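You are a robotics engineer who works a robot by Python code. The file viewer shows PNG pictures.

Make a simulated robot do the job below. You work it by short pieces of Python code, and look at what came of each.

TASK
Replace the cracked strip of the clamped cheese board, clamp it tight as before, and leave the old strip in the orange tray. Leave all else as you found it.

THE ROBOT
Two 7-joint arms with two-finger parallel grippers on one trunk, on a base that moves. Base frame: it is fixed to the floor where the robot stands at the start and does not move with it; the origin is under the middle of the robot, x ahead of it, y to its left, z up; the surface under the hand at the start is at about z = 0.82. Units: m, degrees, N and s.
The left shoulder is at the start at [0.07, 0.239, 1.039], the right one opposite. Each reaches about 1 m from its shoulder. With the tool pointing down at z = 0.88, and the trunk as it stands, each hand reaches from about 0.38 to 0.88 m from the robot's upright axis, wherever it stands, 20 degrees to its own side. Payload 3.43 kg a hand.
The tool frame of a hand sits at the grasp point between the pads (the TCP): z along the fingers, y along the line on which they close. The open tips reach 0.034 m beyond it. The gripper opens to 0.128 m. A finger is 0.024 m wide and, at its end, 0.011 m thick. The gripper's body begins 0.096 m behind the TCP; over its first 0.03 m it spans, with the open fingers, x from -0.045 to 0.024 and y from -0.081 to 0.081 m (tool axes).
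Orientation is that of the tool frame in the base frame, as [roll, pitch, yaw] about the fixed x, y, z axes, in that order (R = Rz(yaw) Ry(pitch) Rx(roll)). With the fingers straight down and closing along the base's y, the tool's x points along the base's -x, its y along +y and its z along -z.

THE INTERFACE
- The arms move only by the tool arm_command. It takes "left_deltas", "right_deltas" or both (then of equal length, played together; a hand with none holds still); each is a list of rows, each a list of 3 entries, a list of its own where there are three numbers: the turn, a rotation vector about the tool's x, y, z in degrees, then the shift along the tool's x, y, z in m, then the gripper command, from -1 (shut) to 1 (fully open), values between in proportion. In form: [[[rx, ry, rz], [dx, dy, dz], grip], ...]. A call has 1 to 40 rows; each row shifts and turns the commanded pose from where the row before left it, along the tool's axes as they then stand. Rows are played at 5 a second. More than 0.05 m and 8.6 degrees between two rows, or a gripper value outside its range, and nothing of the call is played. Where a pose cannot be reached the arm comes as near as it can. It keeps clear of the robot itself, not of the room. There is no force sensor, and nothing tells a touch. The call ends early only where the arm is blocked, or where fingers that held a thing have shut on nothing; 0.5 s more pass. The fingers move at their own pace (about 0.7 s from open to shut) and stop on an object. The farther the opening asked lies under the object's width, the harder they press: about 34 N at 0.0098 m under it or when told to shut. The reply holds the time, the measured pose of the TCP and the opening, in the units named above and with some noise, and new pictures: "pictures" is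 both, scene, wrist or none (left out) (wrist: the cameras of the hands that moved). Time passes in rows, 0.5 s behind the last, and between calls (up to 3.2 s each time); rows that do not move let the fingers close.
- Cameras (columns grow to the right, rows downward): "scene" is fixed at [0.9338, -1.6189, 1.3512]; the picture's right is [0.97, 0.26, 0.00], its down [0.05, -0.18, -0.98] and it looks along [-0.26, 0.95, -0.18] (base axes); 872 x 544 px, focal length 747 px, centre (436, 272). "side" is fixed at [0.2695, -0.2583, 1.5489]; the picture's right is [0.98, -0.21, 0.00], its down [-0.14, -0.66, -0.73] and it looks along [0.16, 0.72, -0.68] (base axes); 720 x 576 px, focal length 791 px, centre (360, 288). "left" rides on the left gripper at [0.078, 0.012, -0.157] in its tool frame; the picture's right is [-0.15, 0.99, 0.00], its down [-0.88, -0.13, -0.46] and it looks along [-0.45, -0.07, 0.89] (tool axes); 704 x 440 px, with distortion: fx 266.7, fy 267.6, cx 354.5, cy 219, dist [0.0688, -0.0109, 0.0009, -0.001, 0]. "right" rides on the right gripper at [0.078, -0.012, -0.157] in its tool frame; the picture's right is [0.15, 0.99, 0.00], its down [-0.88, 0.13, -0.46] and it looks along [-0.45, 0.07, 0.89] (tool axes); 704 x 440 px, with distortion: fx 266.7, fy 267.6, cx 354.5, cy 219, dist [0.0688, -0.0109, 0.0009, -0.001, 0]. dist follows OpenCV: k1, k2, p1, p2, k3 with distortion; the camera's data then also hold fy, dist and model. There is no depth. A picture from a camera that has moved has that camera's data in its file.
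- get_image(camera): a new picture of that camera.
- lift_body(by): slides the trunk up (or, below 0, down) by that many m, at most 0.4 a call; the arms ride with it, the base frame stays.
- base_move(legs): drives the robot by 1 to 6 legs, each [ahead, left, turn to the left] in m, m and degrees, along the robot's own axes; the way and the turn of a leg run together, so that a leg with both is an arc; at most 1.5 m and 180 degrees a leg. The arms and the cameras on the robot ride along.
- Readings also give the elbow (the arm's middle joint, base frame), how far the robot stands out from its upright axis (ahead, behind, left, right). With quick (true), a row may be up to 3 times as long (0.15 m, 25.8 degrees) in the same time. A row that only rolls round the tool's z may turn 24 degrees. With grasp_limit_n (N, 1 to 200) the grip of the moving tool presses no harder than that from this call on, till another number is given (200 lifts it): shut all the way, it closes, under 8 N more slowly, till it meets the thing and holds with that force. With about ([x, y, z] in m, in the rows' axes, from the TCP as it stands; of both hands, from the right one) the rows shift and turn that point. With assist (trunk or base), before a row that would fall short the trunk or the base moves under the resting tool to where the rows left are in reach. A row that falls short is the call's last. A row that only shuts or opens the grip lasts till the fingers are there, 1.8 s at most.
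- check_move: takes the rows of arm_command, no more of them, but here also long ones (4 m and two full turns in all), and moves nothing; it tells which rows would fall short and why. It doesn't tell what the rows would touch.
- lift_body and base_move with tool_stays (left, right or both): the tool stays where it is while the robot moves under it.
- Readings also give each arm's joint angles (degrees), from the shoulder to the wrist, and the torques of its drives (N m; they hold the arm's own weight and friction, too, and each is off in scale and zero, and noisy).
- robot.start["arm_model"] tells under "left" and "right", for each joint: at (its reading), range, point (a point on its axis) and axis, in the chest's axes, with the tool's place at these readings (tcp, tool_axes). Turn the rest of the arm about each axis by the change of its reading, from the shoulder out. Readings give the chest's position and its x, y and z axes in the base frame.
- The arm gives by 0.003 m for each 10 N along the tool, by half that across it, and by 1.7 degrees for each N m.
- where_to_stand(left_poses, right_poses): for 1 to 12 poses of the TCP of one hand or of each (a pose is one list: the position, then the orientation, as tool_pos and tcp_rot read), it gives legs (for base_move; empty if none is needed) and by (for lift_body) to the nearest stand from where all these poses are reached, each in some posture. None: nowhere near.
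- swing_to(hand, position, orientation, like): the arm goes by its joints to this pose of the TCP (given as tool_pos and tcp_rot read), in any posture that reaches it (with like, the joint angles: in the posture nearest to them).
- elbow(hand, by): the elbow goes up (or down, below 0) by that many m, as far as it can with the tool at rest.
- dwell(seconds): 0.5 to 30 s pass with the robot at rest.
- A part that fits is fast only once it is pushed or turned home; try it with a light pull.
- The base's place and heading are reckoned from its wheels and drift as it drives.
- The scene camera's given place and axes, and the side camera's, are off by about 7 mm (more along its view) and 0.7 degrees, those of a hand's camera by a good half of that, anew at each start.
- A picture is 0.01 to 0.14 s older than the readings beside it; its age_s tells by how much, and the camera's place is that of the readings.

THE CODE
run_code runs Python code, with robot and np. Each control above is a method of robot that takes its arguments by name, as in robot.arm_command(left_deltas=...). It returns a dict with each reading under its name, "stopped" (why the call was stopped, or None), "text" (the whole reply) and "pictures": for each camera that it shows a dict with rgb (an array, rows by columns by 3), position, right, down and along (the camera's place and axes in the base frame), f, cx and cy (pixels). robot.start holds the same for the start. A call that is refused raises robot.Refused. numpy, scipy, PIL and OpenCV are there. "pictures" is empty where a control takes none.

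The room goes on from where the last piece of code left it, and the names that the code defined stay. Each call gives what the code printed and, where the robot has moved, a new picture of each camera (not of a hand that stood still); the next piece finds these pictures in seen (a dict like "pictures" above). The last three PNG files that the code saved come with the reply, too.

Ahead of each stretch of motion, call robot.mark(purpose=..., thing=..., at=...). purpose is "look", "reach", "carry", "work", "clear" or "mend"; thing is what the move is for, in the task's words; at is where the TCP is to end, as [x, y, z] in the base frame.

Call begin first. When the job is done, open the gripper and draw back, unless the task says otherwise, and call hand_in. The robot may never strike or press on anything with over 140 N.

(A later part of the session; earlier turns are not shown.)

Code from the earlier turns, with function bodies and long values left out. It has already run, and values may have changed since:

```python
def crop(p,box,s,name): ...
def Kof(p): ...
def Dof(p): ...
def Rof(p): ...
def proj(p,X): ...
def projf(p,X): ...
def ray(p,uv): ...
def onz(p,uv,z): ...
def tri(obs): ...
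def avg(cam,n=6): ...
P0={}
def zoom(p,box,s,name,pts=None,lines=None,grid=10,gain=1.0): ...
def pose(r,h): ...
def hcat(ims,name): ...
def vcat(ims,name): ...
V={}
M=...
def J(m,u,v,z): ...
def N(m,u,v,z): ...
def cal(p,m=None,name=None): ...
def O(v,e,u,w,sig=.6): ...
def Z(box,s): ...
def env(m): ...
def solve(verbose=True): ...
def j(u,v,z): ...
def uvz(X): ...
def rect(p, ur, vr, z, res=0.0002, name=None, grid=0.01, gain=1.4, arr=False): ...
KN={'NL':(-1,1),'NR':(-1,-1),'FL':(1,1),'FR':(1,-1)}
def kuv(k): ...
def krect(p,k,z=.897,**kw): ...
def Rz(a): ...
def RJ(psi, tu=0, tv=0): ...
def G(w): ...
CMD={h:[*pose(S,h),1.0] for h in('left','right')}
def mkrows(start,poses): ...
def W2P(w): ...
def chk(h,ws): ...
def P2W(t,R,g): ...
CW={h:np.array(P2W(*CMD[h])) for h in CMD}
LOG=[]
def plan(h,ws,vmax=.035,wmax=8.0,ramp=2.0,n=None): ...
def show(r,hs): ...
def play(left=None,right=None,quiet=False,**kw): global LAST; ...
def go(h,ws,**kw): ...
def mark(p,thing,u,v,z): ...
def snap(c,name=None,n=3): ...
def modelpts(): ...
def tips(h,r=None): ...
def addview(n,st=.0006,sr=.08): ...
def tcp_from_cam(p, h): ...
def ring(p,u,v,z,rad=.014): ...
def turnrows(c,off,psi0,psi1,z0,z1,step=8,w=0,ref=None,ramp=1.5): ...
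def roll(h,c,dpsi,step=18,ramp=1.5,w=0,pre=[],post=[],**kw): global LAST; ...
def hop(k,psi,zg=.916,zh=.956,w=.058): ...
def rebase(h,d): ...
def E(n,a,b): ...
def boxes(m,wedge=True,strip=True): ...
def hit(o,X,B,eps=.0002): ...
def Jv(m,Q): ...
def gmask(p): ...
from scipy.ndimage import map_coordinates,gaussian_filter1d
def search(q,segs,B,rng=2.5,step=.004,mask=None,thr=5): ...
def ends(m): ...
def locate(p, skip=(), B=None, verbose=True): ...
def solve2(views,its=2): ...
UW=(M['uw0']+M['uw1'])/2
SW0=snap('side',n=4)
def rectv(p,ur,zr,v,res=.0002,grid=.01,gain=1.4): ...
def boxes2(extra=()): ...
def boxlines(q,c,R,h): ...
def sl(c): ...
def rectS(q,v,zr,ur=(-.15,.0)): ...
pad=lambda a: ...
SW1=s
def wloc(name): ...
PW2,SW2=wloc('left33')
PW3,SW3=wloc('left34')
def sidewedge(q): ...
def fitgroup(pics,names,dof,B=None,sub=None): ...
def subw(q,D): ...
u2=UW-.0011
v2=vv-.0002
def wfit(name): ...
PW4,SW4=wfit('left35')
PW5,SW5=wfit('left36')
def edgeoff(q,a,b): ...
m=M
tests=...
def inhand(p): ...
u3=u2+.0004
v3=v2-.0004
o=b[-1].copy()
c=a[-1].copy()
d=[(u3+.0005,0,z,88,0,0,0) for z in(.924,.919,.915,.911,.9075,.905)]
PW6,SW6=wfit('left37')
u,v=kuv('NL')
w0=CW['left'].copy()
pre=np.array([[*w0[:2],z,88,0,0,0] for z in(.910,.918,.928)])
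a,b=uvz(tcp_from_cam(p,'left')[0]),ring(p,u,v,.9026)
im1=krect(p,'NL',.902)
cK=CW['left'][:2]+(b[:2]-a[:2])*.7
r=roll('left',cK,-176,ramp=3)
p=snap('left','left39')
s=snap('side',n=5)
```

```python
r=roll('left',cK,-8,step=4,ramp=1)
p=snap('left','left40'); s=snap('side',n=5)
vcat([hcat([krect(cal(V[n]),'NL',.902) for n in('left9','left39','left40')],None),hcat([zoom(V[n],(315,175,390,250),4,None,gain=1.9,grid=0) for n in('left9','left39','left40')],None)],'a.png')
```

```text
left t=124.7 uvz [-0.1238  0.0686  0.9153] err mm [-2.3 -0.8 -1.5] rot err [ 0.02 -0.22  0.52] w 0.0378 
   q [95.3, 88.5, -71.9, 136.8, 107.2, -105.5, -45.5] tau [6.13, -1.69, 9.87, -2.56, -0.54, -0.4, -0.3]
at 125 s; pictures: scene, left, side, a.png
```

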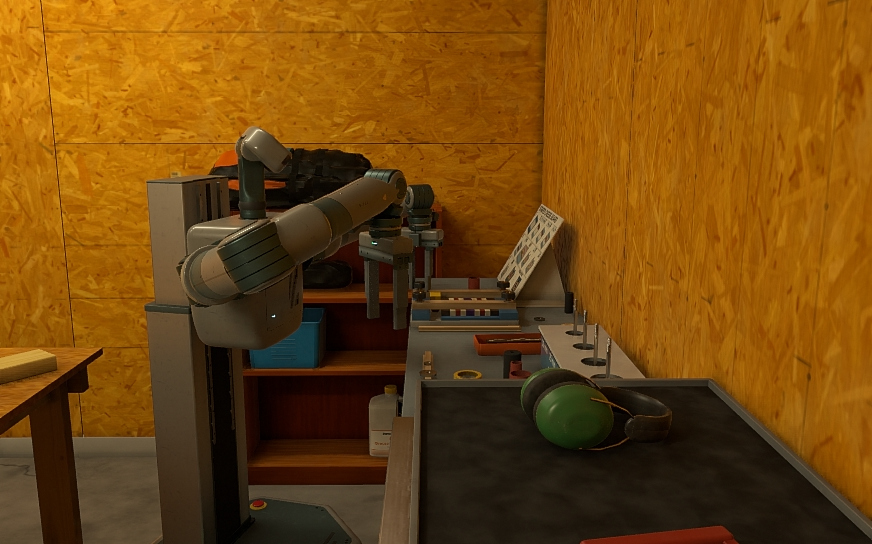

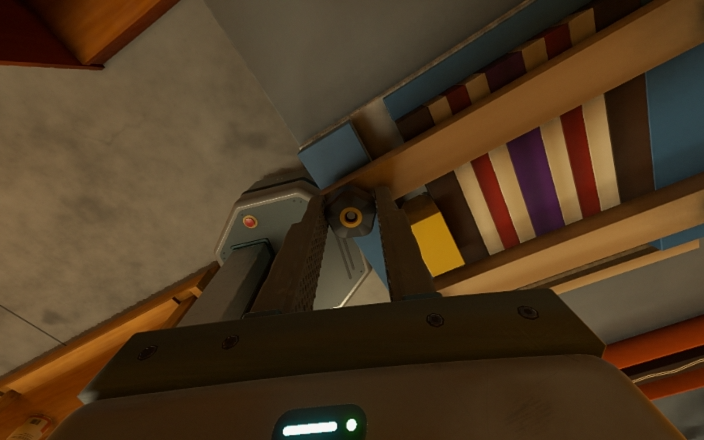

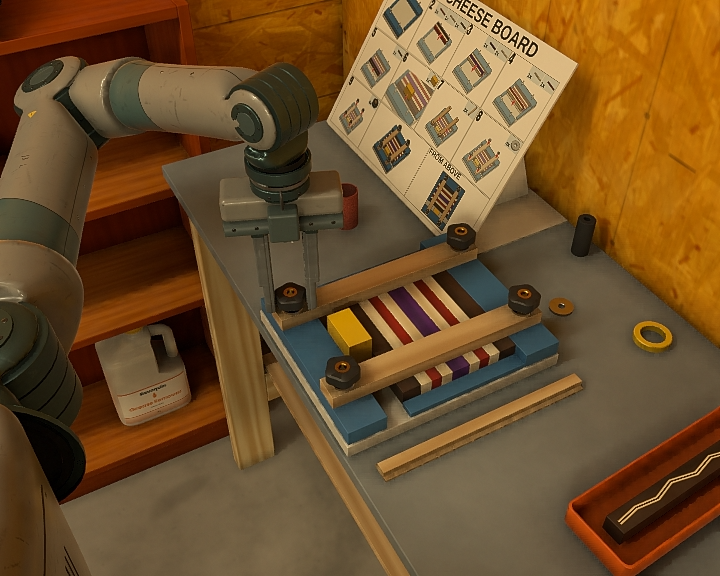

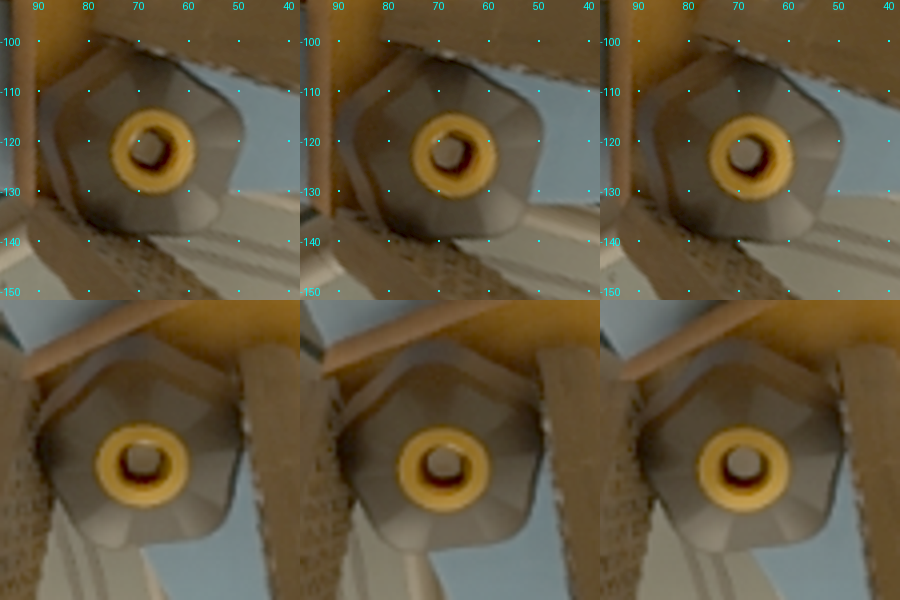

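```python
r=roll('left',cK,-4,step=4,ramp=1)
p=snap('left','left41'); s=snap('side',n=5)
vcat([hcat([krect(cal(V[n]),'NL',.902) for n in('left9','left40','left41')],None),hcat([zoom(V[n],(315,175,390,250),4,None,gain=1.9,grid=0) for n in('left9','left40','left41')],None)],'a.png')
```

```text
left t=125.5 uvz [-0.1237  0.0686  0.9153] err mm [-2.3 -0.8 -1.5] rot err [-0.09 -0.18  0.72] w 0.0378 
   q [95.0, 88.5, -71.8, 136.7, 107.2, -105.5, -49.3] tau [6.3, -1.75, 10.65, -3.34, -0.82, -0.25, -0.31]
at 125 s; pictures: scene, left, side, a.png
```

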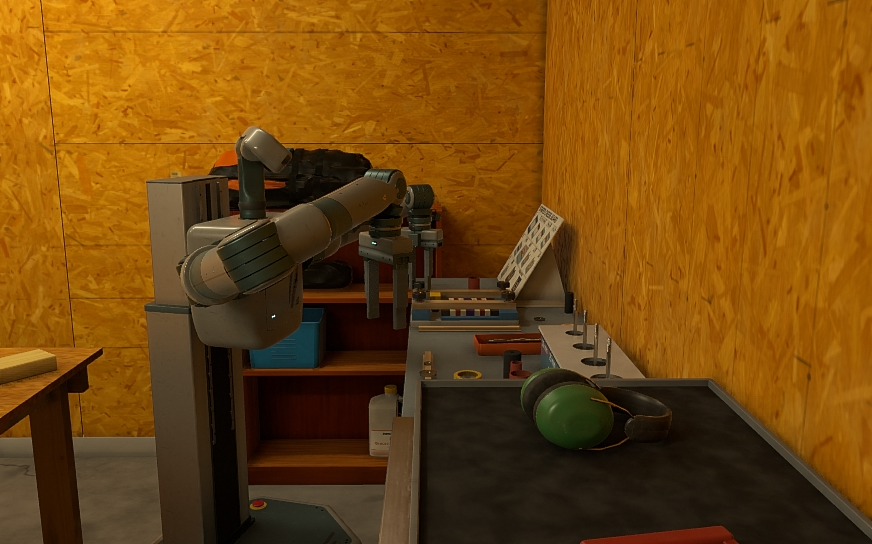

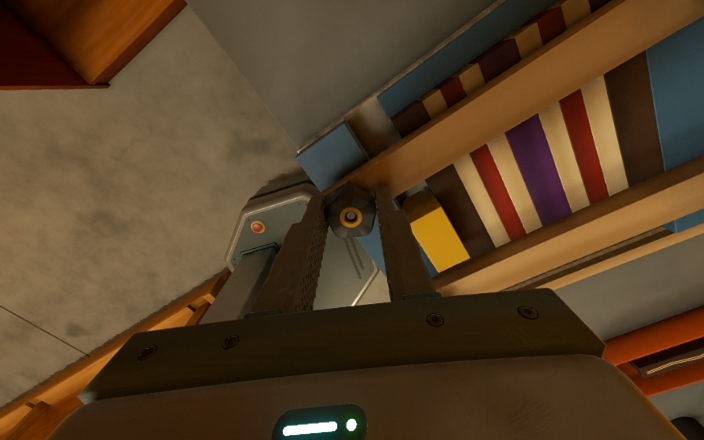

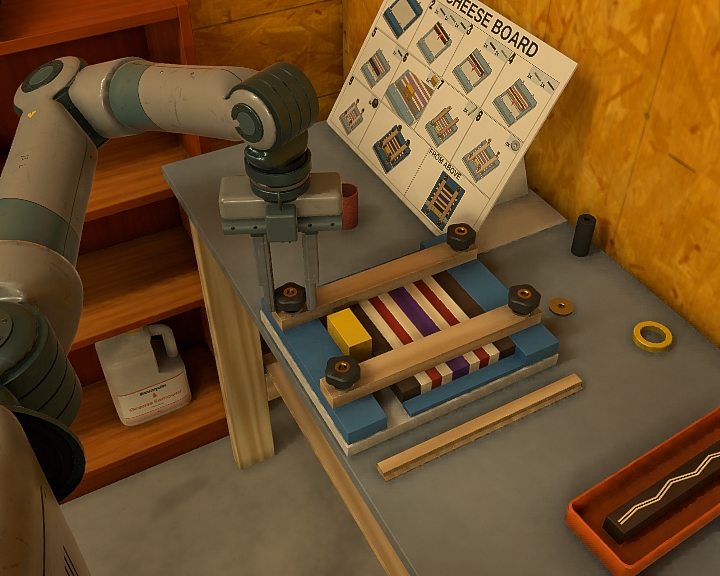

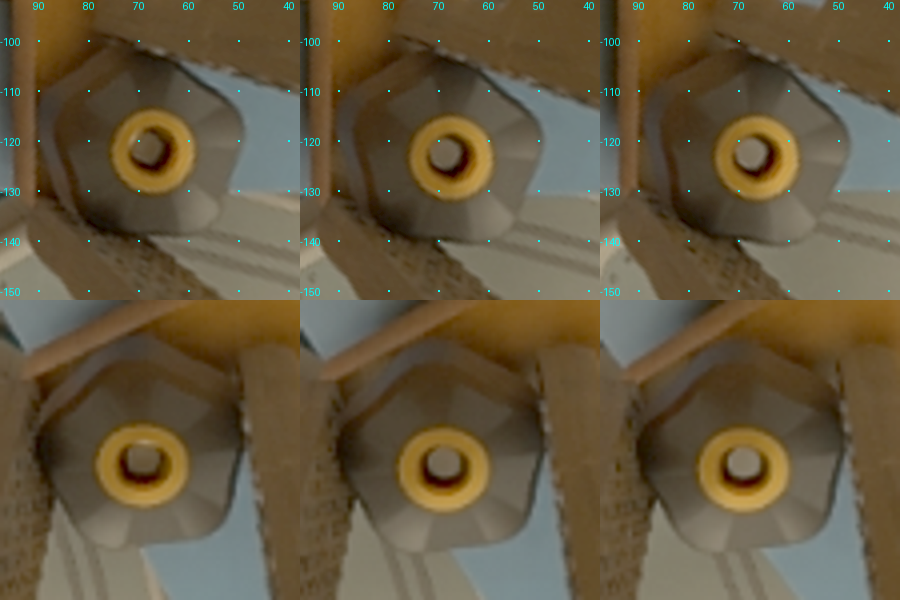

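```python
r=roll('left',cK,-7,step=4,ramp=1)
p=snap('left','left42'); s=snap('side',n=5)
vcat([hcat([krect(cal(V[n]),'NL',.902) for n in('left9','left41','left42')],None),hcat([zoom(V[n],(315,175,390,250),4,None,gain=1.9,grid=0) for n in('left9','left41','left42')],None)],'a.png')
```

```text
left t=126.4 uvz [-0.1235  0.0688  0.9153] err mm [-2.2 -0.6 -1.5] rot err [-0.25  0.16  0.92] w 0.0378 
   q [94.6, 88.5, -71.4, 136.5, 107.4, -105.4, -56.4] tau [6.46, -1.58, 10.81, -2.82, -0.81, -0.2, -0.41]
at 126 s; pictures: scene, left, side, a.png
```

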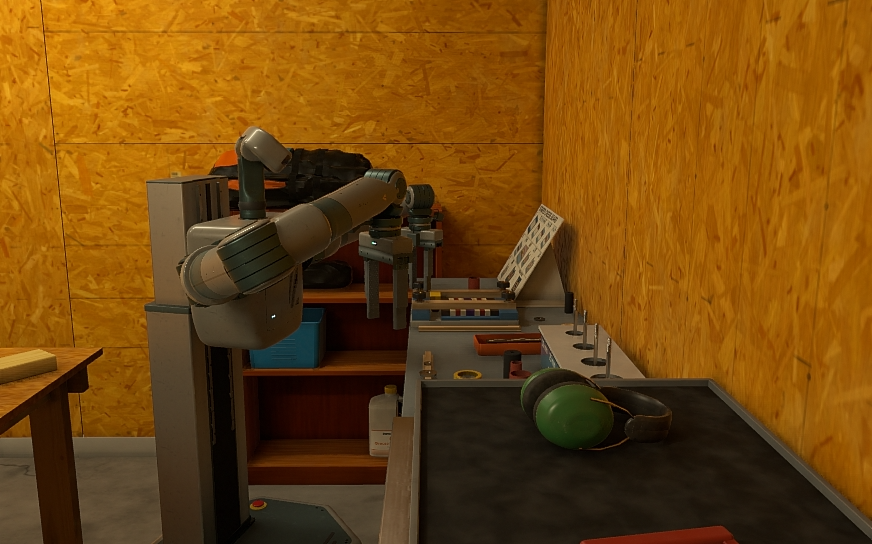

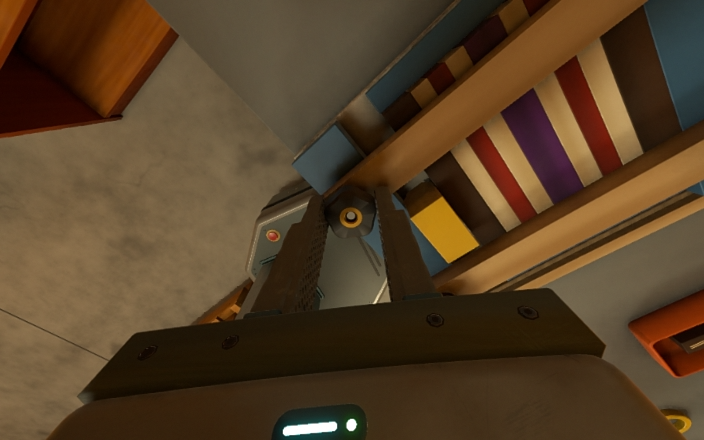

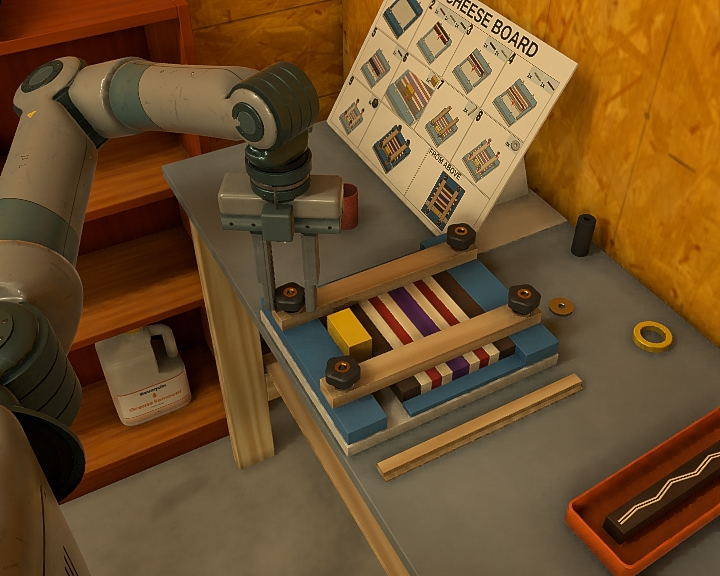

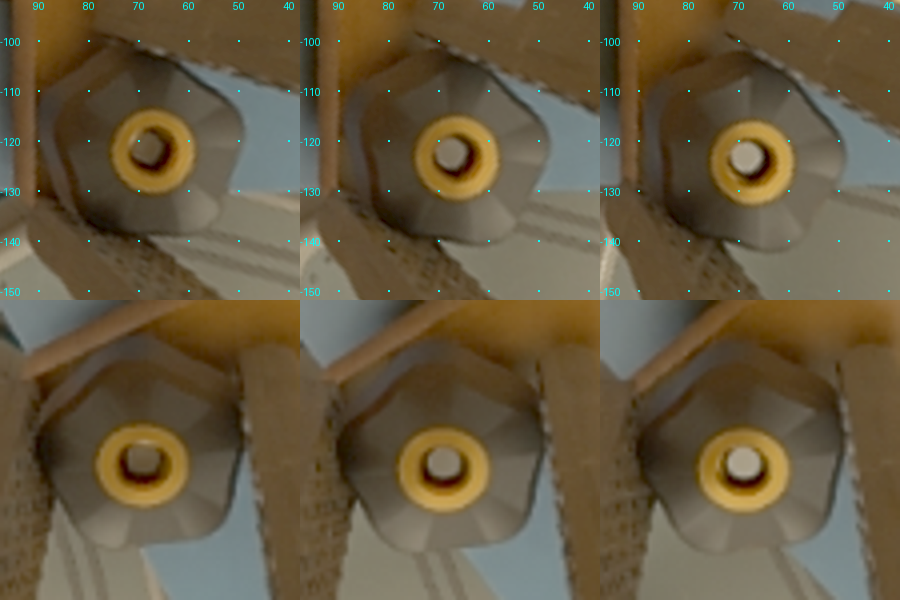

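```python
def grab(k,name):
    u,v=kuv(k); A=hop(k,72,zg=.9168)
    t=robot.check_move(left_deltas=mkrows(CMD['left'],[W2P(w) for w in A]+[W2P((u,v,.9168,x,0)) for x in(10,-60,-123)]))['text']; print(t)
    assert 'every row' in t
    mark('reach',name,u,v,.9168); r=play(left=A)
    p=snap('left'); a,b=uvz(tcp_from_cam(p,'left')[0]),ring(p,u,v,.9026); print(a,b)
    assert np.linalg.norm(a[:2]-b[:2])<.003 and .035<r['left_gripper_width']<.04
    return CW['left'][:2]+(b[:2]-a[:2])*.7,p
def kang(q,k,z=.8985):
    return krect(q,k,z)
s42=s
cK,p=grab('NR','near right clamp knob')
s=snap('side',n=5)
hcat([krect(cal(P0['side']),'NL',.899),krect(s42,'NL',.899),krect(s,'NL',.899),krect(p,'NR',.902)],'a.png')
```

```text
every row is in reach
left t=133.4 uvz [-0.1234 -0.0696  0.916 ] err mm [-1.5 -1.9 -0.8] rot err [ 0.16  0.16 -0.28] w 0.0378 
   q [104.3, 66.4, -82.6, 140.1, 109.6, -98.7, 162.6] tau [10.18, -2.67, 9.1, -3.65, -0.75, -0.16, 0.04]
[-0.1212 -0.0686  0.9178] [-0.1209 -0.0674  0.0083]
at 133 s; pictures: scene, left, side, a.png
```

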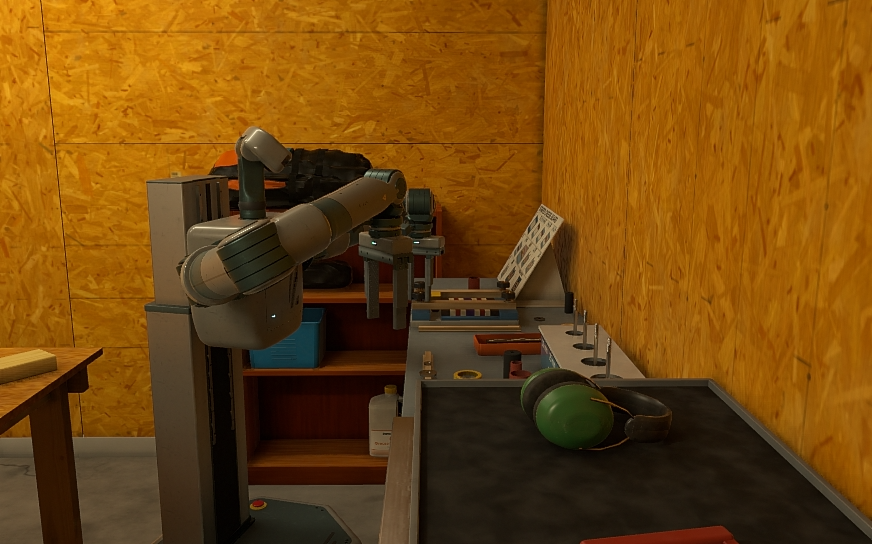

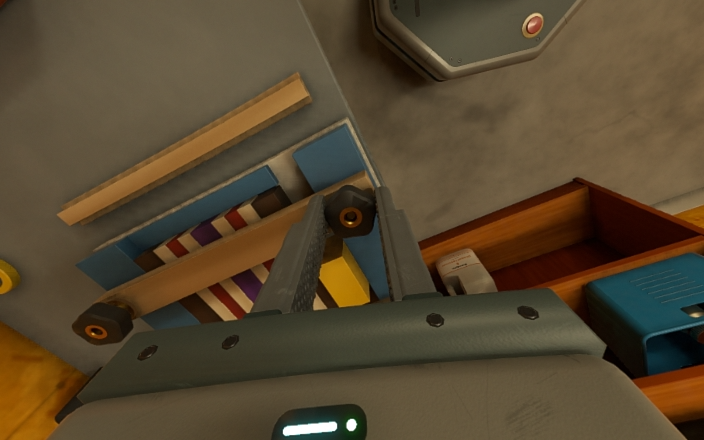

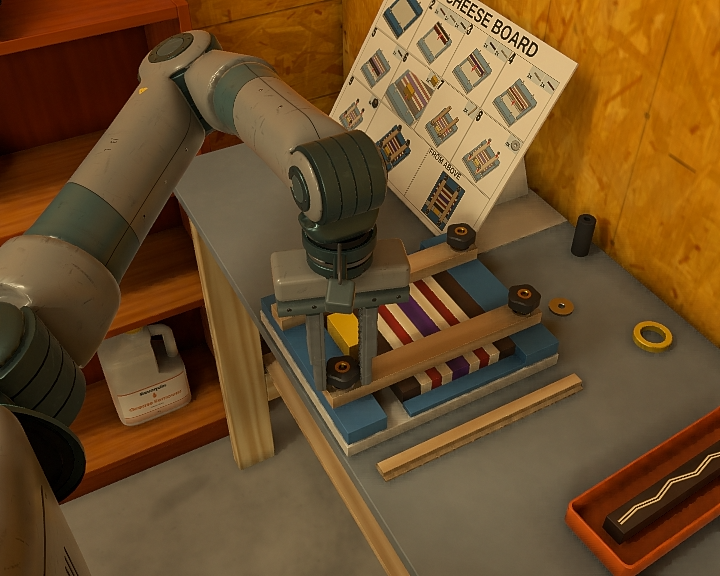

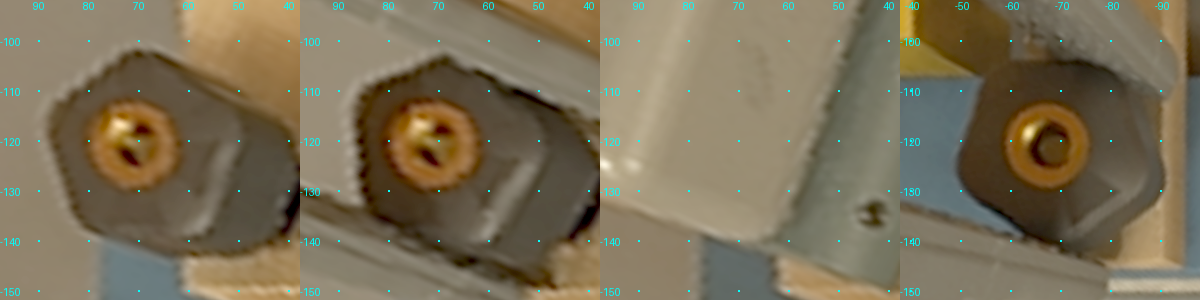

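```python
mark('work','near right clamp knob',*kuv('NR'),.916)
r=roll('left',cK,-195,ramp=4)
p1=snap('left','left43')
assert r['left_joint torques'][6]<-.2
cK,p=grab('FR','far right clamp knob')
s=snap('side',n=5)
vcat([hcat([krect(cal(V['left7']),'NR',.902),krect(p1,'NR',.902),krect(p,'FR',.902)],None),hcat([krect(cal(P0['side']),'NL',.899),krect(s,'NL',.899),krect(cal(P0['side']),'NR',.899),krect(s,'NR',.899)],None)],'a.png')
```

```text
left t=137.1 uvz [-0.121  -0.0673  0.9158] err mm [ 0.3 -1.1 -1. ] rot err [-0.   -0.    0.32] w 0.0378 
   q [93.5, 65.5, -69.5, 140.2, 109.3, -103.8, -30.2] tau [10.83, -0.67, 9.93, -3.3, -0.61, -0.22, -0.33]
every row is in reach
left t=144.1 uvz [ 0.1216 -0.0687  0.9174] err mm [-0.3 -0.9  0.6] rot err [0.16 0.16 0.12] w 0.0378 
   q [98.8, 53.9, -85.1, 95.0, 96.3, -101.6, 129.3] tau [16.09, -1.92, 11.62, -1.45, -0.85, 0.34, 0.17]
[ 0.1219 -0.0684  0.9175] [ 0.1222 -0.0668  0.0082]
at 144 s; pictures: scene, left, side, a.png
```

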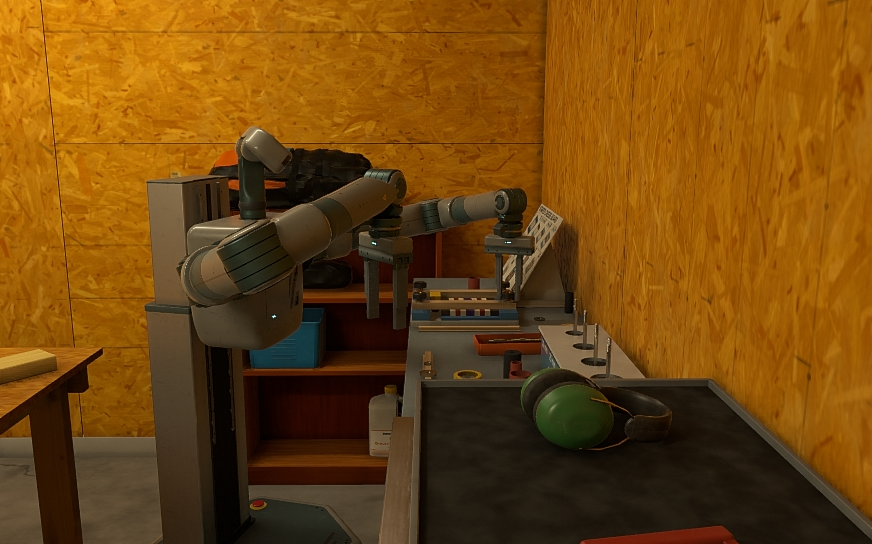

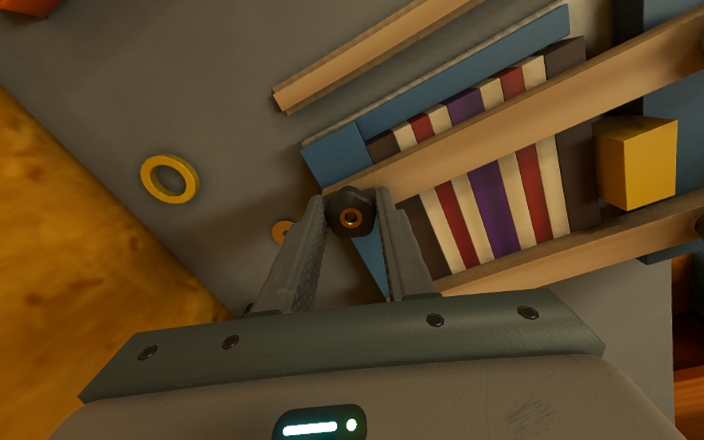

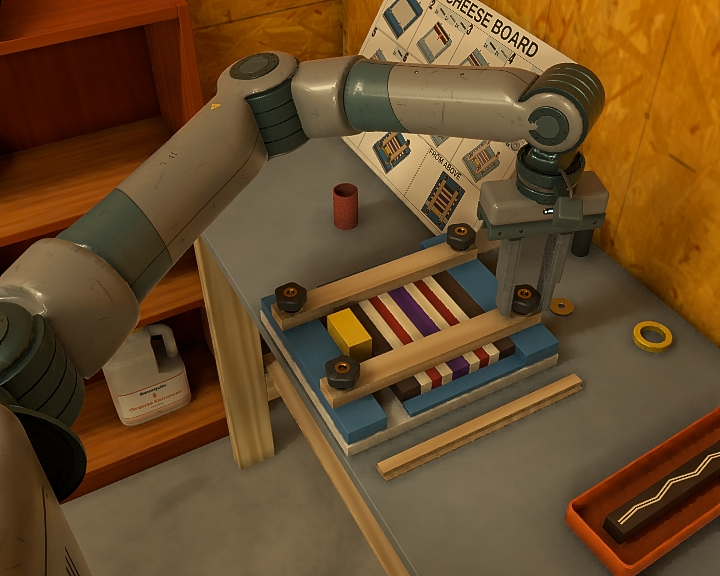

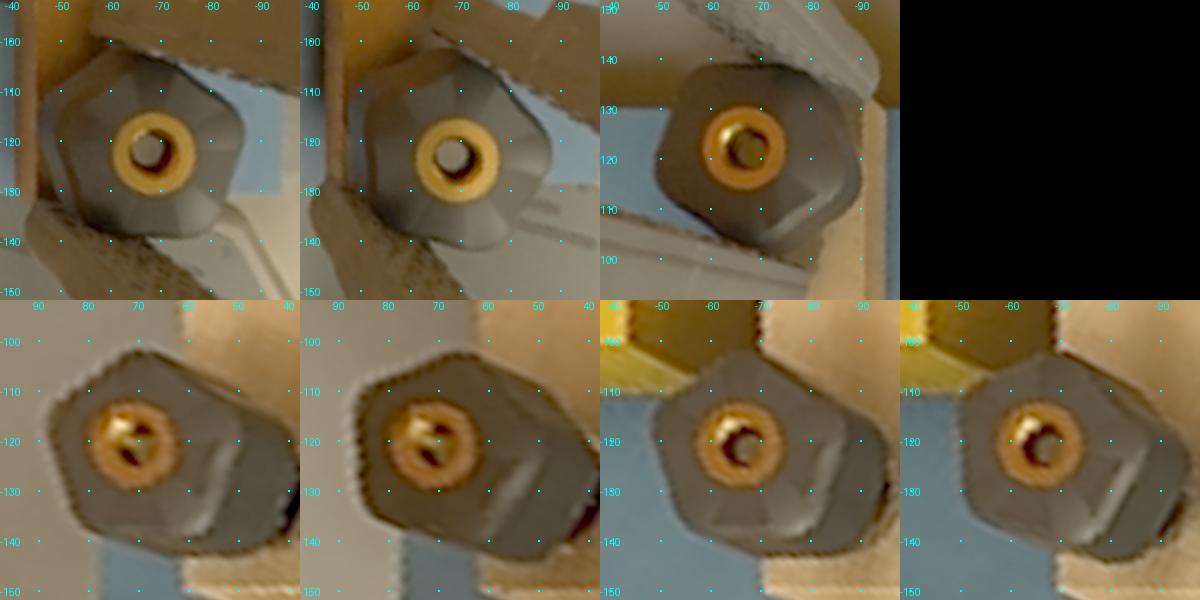

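```python
mark('work','far right clamp knob',*kuv('FR'),.916)
r=roll('left',cK,-195,ramp=4)
p1=snap('left','left44')
assert r['left_joint torques'][6]<-.2
cK,p=grab('FL','far left clamp knob')
mark('work','far left clamp knob',*kuv('FL'),.916)
r=roll('left',cK,-195,ramp=4)
p2=snap('left','left45'); s=snap('side',n=6)
hcat([krect(cal(V['left5']),'FR',.902),krect(p1,'FR',.902),krect(cal(V['left2']),'FL',.902),krect(p2,'FL',.902)],'a.png')
for k in KN: print(k,ring(cal(P0['side']),*kuv(k),.902,.0125),ring(s,*kuv(k),.902,.0125))
print(np.round([edgeoff(s,*t) for t in tests.values()],2))
zoom(s,(250,205,570,470),4,'b.png',gain=1.3,grid=0)
```

```text
left t=147.6 uvz [ 0.1229 -0.0679  0.9154] err mm [ 0.2 -2.3 -1.4] rot err [-0.25 -0.2  -0.08] w 0.0378 
   q [95.7, 54.1, -80.6, 95.2, 94.6, -103.3, -65.8] tau [15.86, -1.11, 12.75, -0.92, -0.88, 0.75, -0.09]
Traceback (most recent call last):
  File "code57", line 5, in <module>
    assert r['left_joint torques'][6]<-.2
           ^^^^^^^^^^^^^^^^^^^^^^^^^^^^^^
AssertionError
at 148 s; pictures: scene, left, side
```

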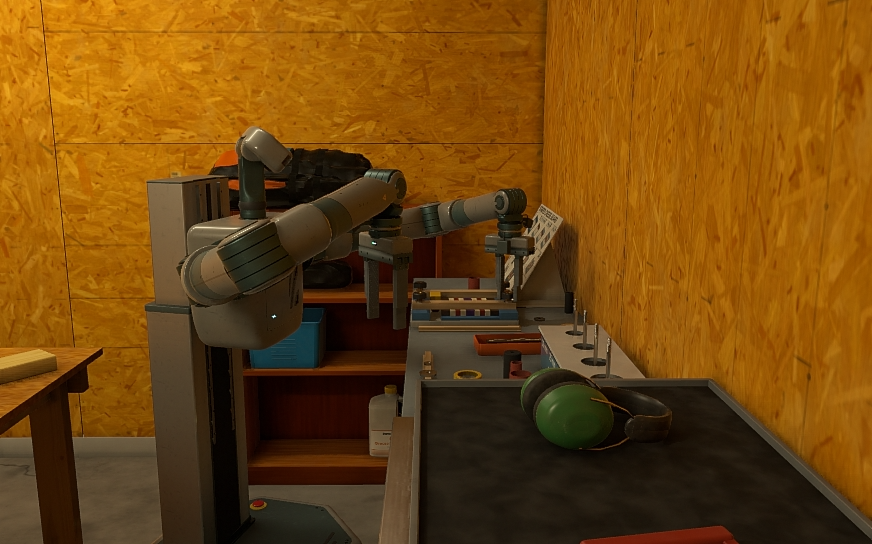

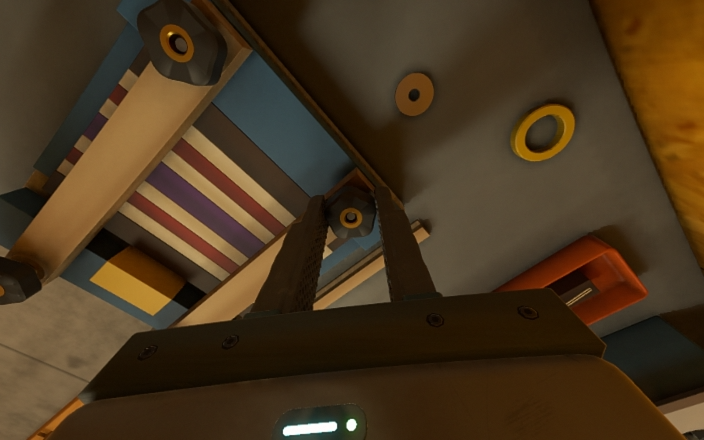

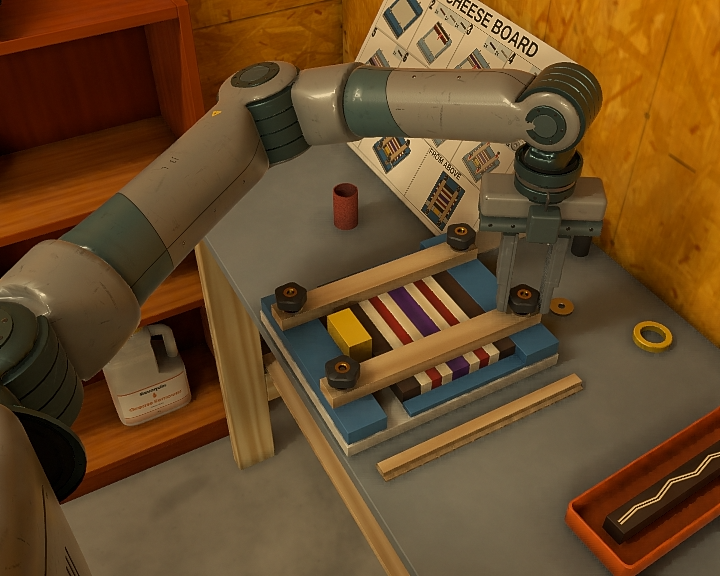

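```python
s=snap('side',n=6)
for k in KN: print(k,ring(cal(P0['side']),*kuv(k),.902,.0125)*1e3,ring(s,*kuv(k),.902,.0125)*1e3)
print([ (round(l[1]['left'][3]),l[0]['left_joint torques'][6]) for l in LOG])
r=roll('left',cK,-10,step=5,ramp=1)
p2=snap('left','left45'); s=snap('side',n=6); print(ring(s,*kuv('FR'),.902,.0125)*1e3)
hcat([krect(cal(V['left5']),'FR',.902),krect(p1,'FR',.902),krect(p2,'FR',.902)],'a.png')
```

```text
NL [-121.827    68.222     8.4733] [-121.9454   68.1713    8.3812]
NR [-121.9255  -68.0606    8.3342] [-121.8983  -68.0594    8.3216]
FL [122.3817  68.3923   8.6919] [122.883   68.9722   8.7823]
FR [122.3476 -67.8048   8.5468] [122.2646 -67.8334   8.5484]
[(-108, 0.14), (-108, 0.06), (-66, 0.23), (72, 0.15), (-108, 0.08), (72, 0.18), (-108, -0.04), (72, 0.06), (-108, 0.02), (72, 0.13), (90, 0.06), (90, 0.13), (90, 0.04), (90, 0.02), (90, 0.06), (90, 0.03), (90, 0.15), (92, 0.18), (90, 0.07), (90, 0.02), (90, 0.09), (90, 0.1), (90, 0.06), (90, 0.01), (90, 0.0), (90, -0.04), (90, 0.03), (4, 0.02), (4, 0.16), (4, 0.11), (0, 0.1), (0, -0.01), (0, -0.12), (90, 0.07), (90, 0.01), (90, 0.0), (90, 0.03), (90, 0.06), (90, -0.07), (90, 0.11), (90, 0.09), (88, 0.03), (72, 0.16), (-104, -0.06), (-112, -0.3), (-116, -0.31), (-123, -0.41), (72, 0.04), (-123, -0.33), (72, 0.17), (-123, -0.09)]
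left t=148.5 uvz [ 0.123  -0.068   0.9154] err mm [ 0.2 -2.3 -1.4] rot err [-0.28 -0.01 -0.18] w 0.0378 
   q [95.3, 54.0, -80.0, 95.2, 94.4, -103.6, -75.9] tau [16.06, -0.97, 11.77, -1.29, -1.02, -0.21, -0.13]
[122.2818 -67.8783   8.5291]
at 149 s; pictures: scene, left, side, a.png
```

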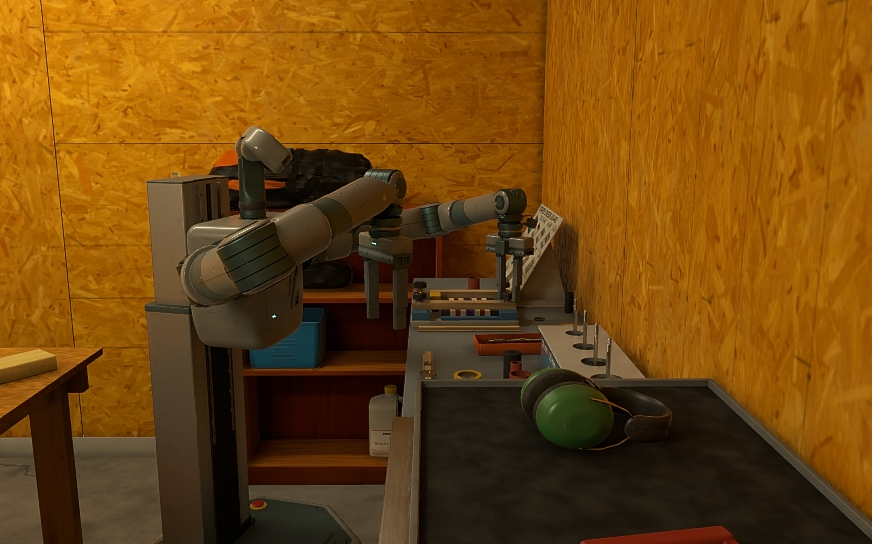

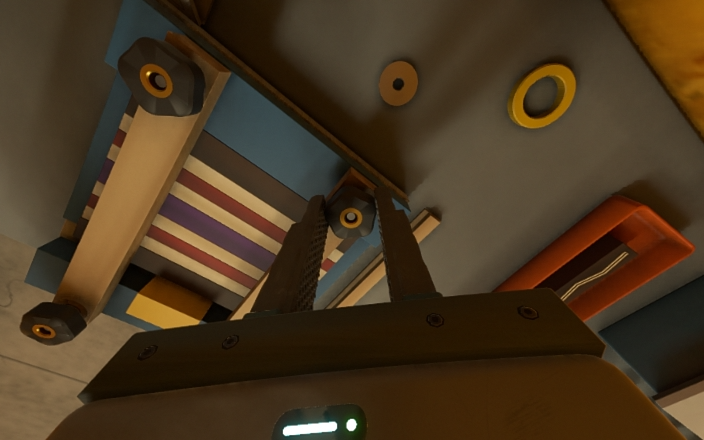

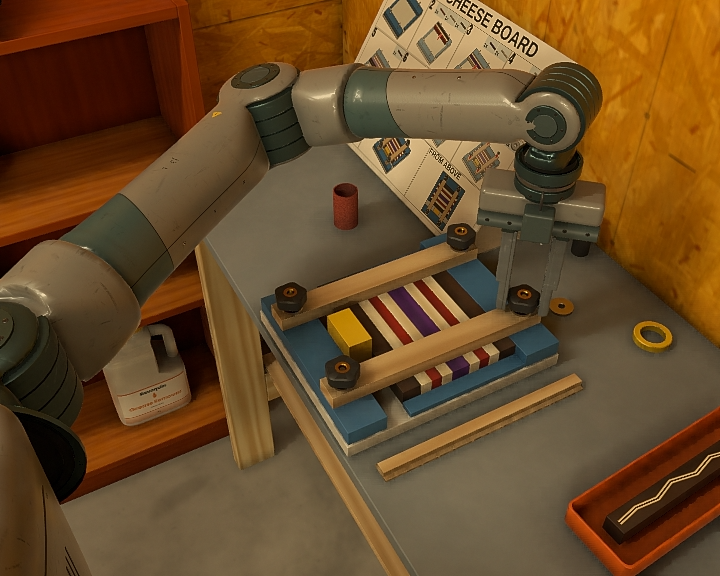

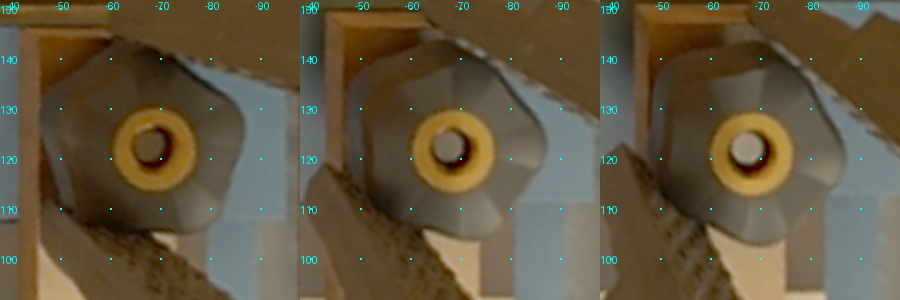

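```python
for i in range(2):
    r=roll('left',cK,-14,step=7,ramp=1)
    p2=snap('left'); s=snap('side',n=6); print(CW['left'][3],ring(s,*kuv('FR'),.902,.0125)*1e3)
    if r['left_joint torques'][6]<-.33: break
vcat([hcat([krect(cal(V['left5']),'FR',.902),krect(p1,'FR',.902),krect(p2,'FR',.902)],None),hcat([zoom(q,(315,175,390,250),4,None,gain=1.9,grid=0) for q in(V['left5'],p1,p2)],None)],'a.png')
```

```text
left t=149.5 uvz [ 0.1233 -0.0682  0.9154] err mm [ 0.3 -2.3 -1.4] rot err [-0.25 -0.16  0.42] w 0.0378 
   q [94.8, 53.9, -79.2, 95.1, 94.2, -104.1, -89.3] tau [16.7, -1.19, 13.04, -0.97, -0.71, 0.26, -0.35]
-147.0 [122.3051 -67.8804   8.5408]
at 150 s; pictures: scene, left, side, a.png
```

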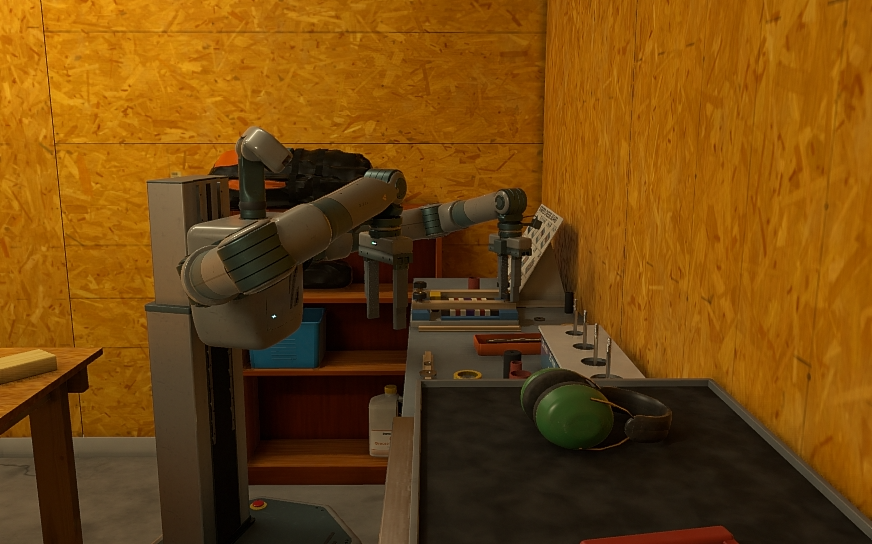

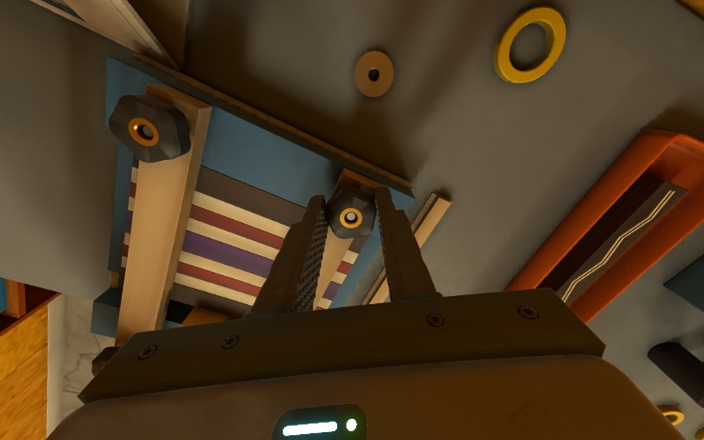

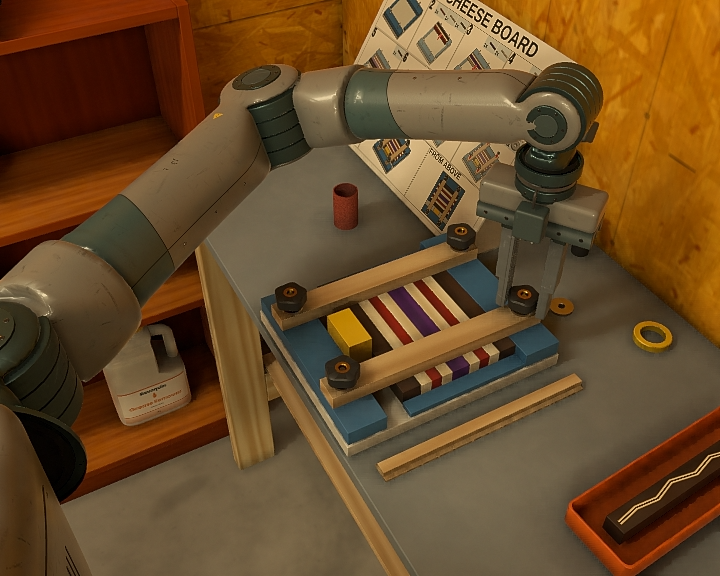

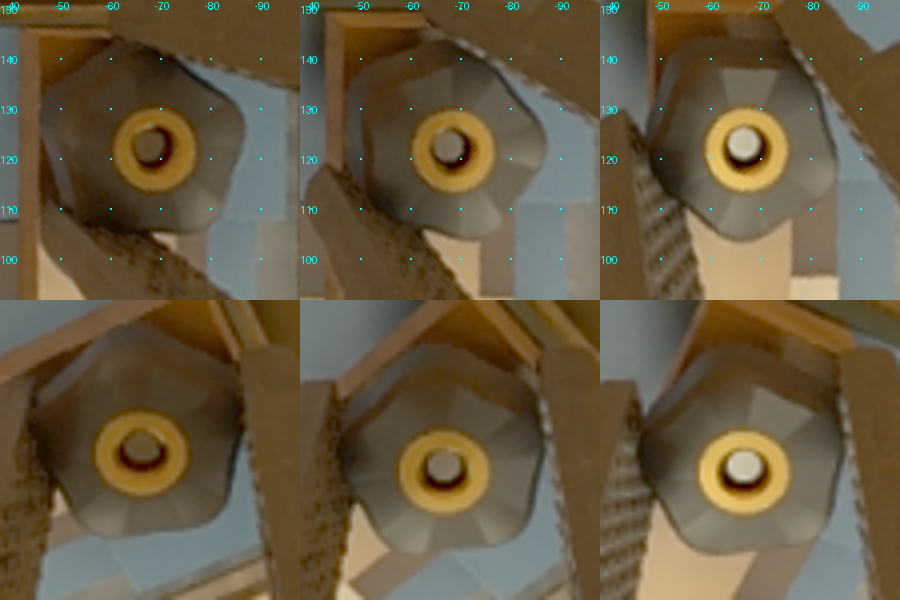

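```python
ims=[zoom(p2,(315,175,390,250),4,None,gain=1.9,grid=0)]; ks=[krect(p2,'FR',.902)]; PP=[p2]
for i in range(2):
    r=roll('left',cK,-10,step=5,ramp=1)
    p2=snap('left'); s=snap('side',n=6); print(CW['left'][3],ring(s,*kuv('FR'),.902,.0125)*1e3); PP.append(p2)
    ims.append(zoom(p2,(315,175,390,250),4,None,gain=1.9,grid=0)); ks.append(krect(p2,'FR',.902))
    if r['left_joint torques'][6]<-.6: break
vcat([hcat(ks,None),hcat(ims,None)],'a.png')
```

```text
left t=150.7 uvz [ 0.1234 -0.0675  0.9164] err mm [ 0.2 -1.4 -0.4] rot err [-0.05 -0.13  0.02] w 0.0374 
   q [94.5, 53.8, -78.6, 95.0, 93.8, -104.4, -99.8] tau [16.91, -1.02, 12.51, -0.14, -0.05, -0.3, -0.23]
-157.0 [122.3291 -67.8958   8.5444]
left t=152.3 uvz [ 0.1233 -0.068   0.9167] err mm [ 0.1 -1.7 -0.1] rot err [-0.12  0.07  0.32] w 0.0363 
   q [95.4, 53.8, -79.8, 94.8, 94.4, -104.0, -109.4] tau [16.56, -0.35, 11.89, 0.43, 0.08, -1.16, -0.28]
-167.0 [122.4188 -67.9759   8.4582]
at 152 s; pictures: scene, left, side, a.png
```

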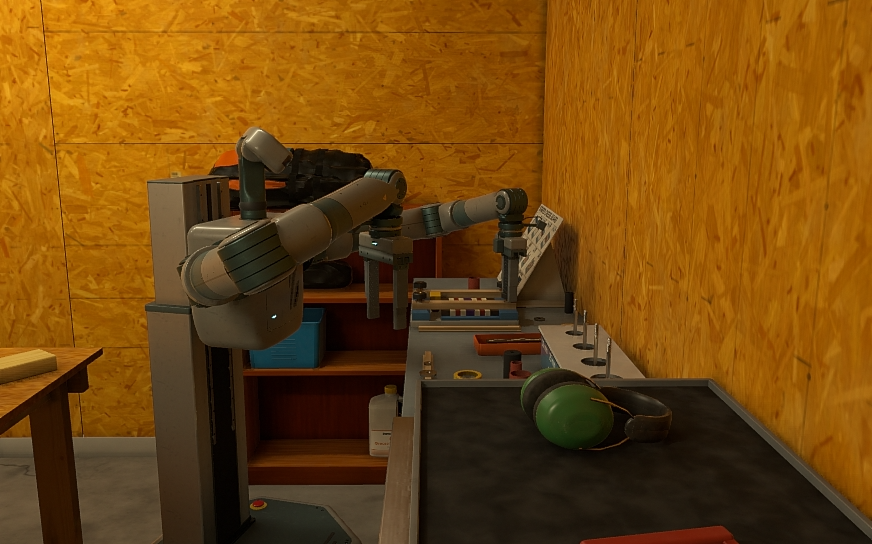

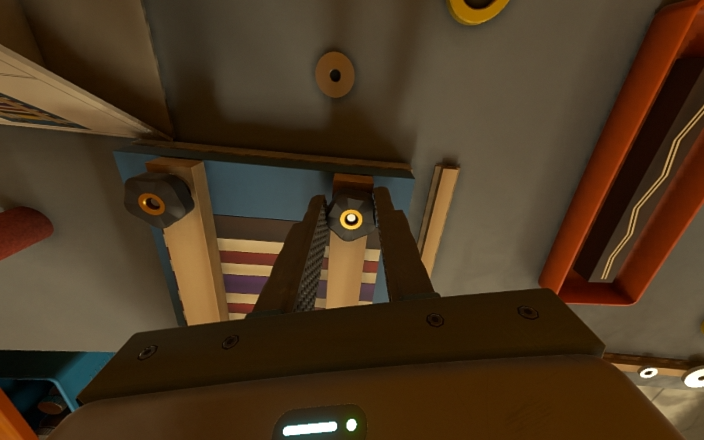

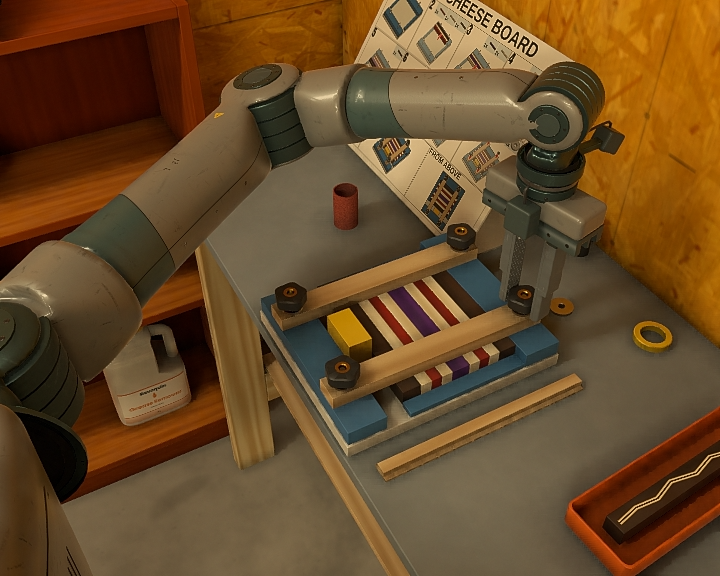

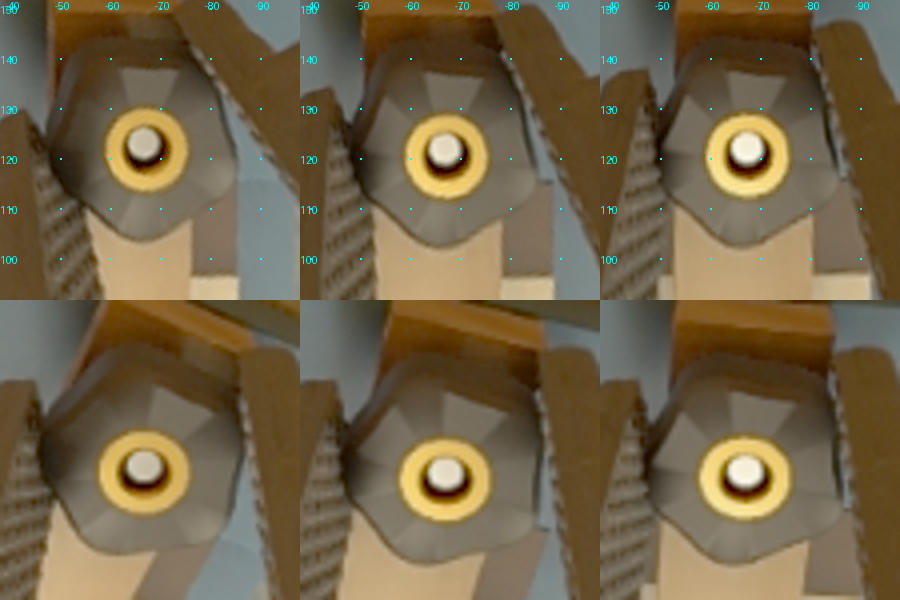

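```python
r=roll('left',cK,-10,step=5,ramp=1)
p3=snap('left'); s=snap('side',n=6); print(CW['left'][3],ring(s,*kuv('FR'),.902,.0125)*1e3)
vcat([hcat([krect(q,'FR',.902) for q in(PP[0],p2,p3)],None),hcat([zoom(q,(315,175,390,250),4,None,gain=1.9,grid=0) for q in(PP[0],p2,p3)],None)],'a.png')
```

```text
left t=153.3 uvz [ 0.1241 -0.0684  0.917 ] err mm [ 0.8 -1.9  0.2] rot err [-0.21  0.19  0.62] w 0.0363 
   q [94.9, 53.8, -79.1, 94.7, 94.3, -104.3, -119.2] tau [16.18, -0.61, 12.41, -0.04, 0.11, -1.37, -0.65]
-177.0 [122.3777 -68.0985   8.4044]
at 153 s; pictures: scene, left, side, a.png
```

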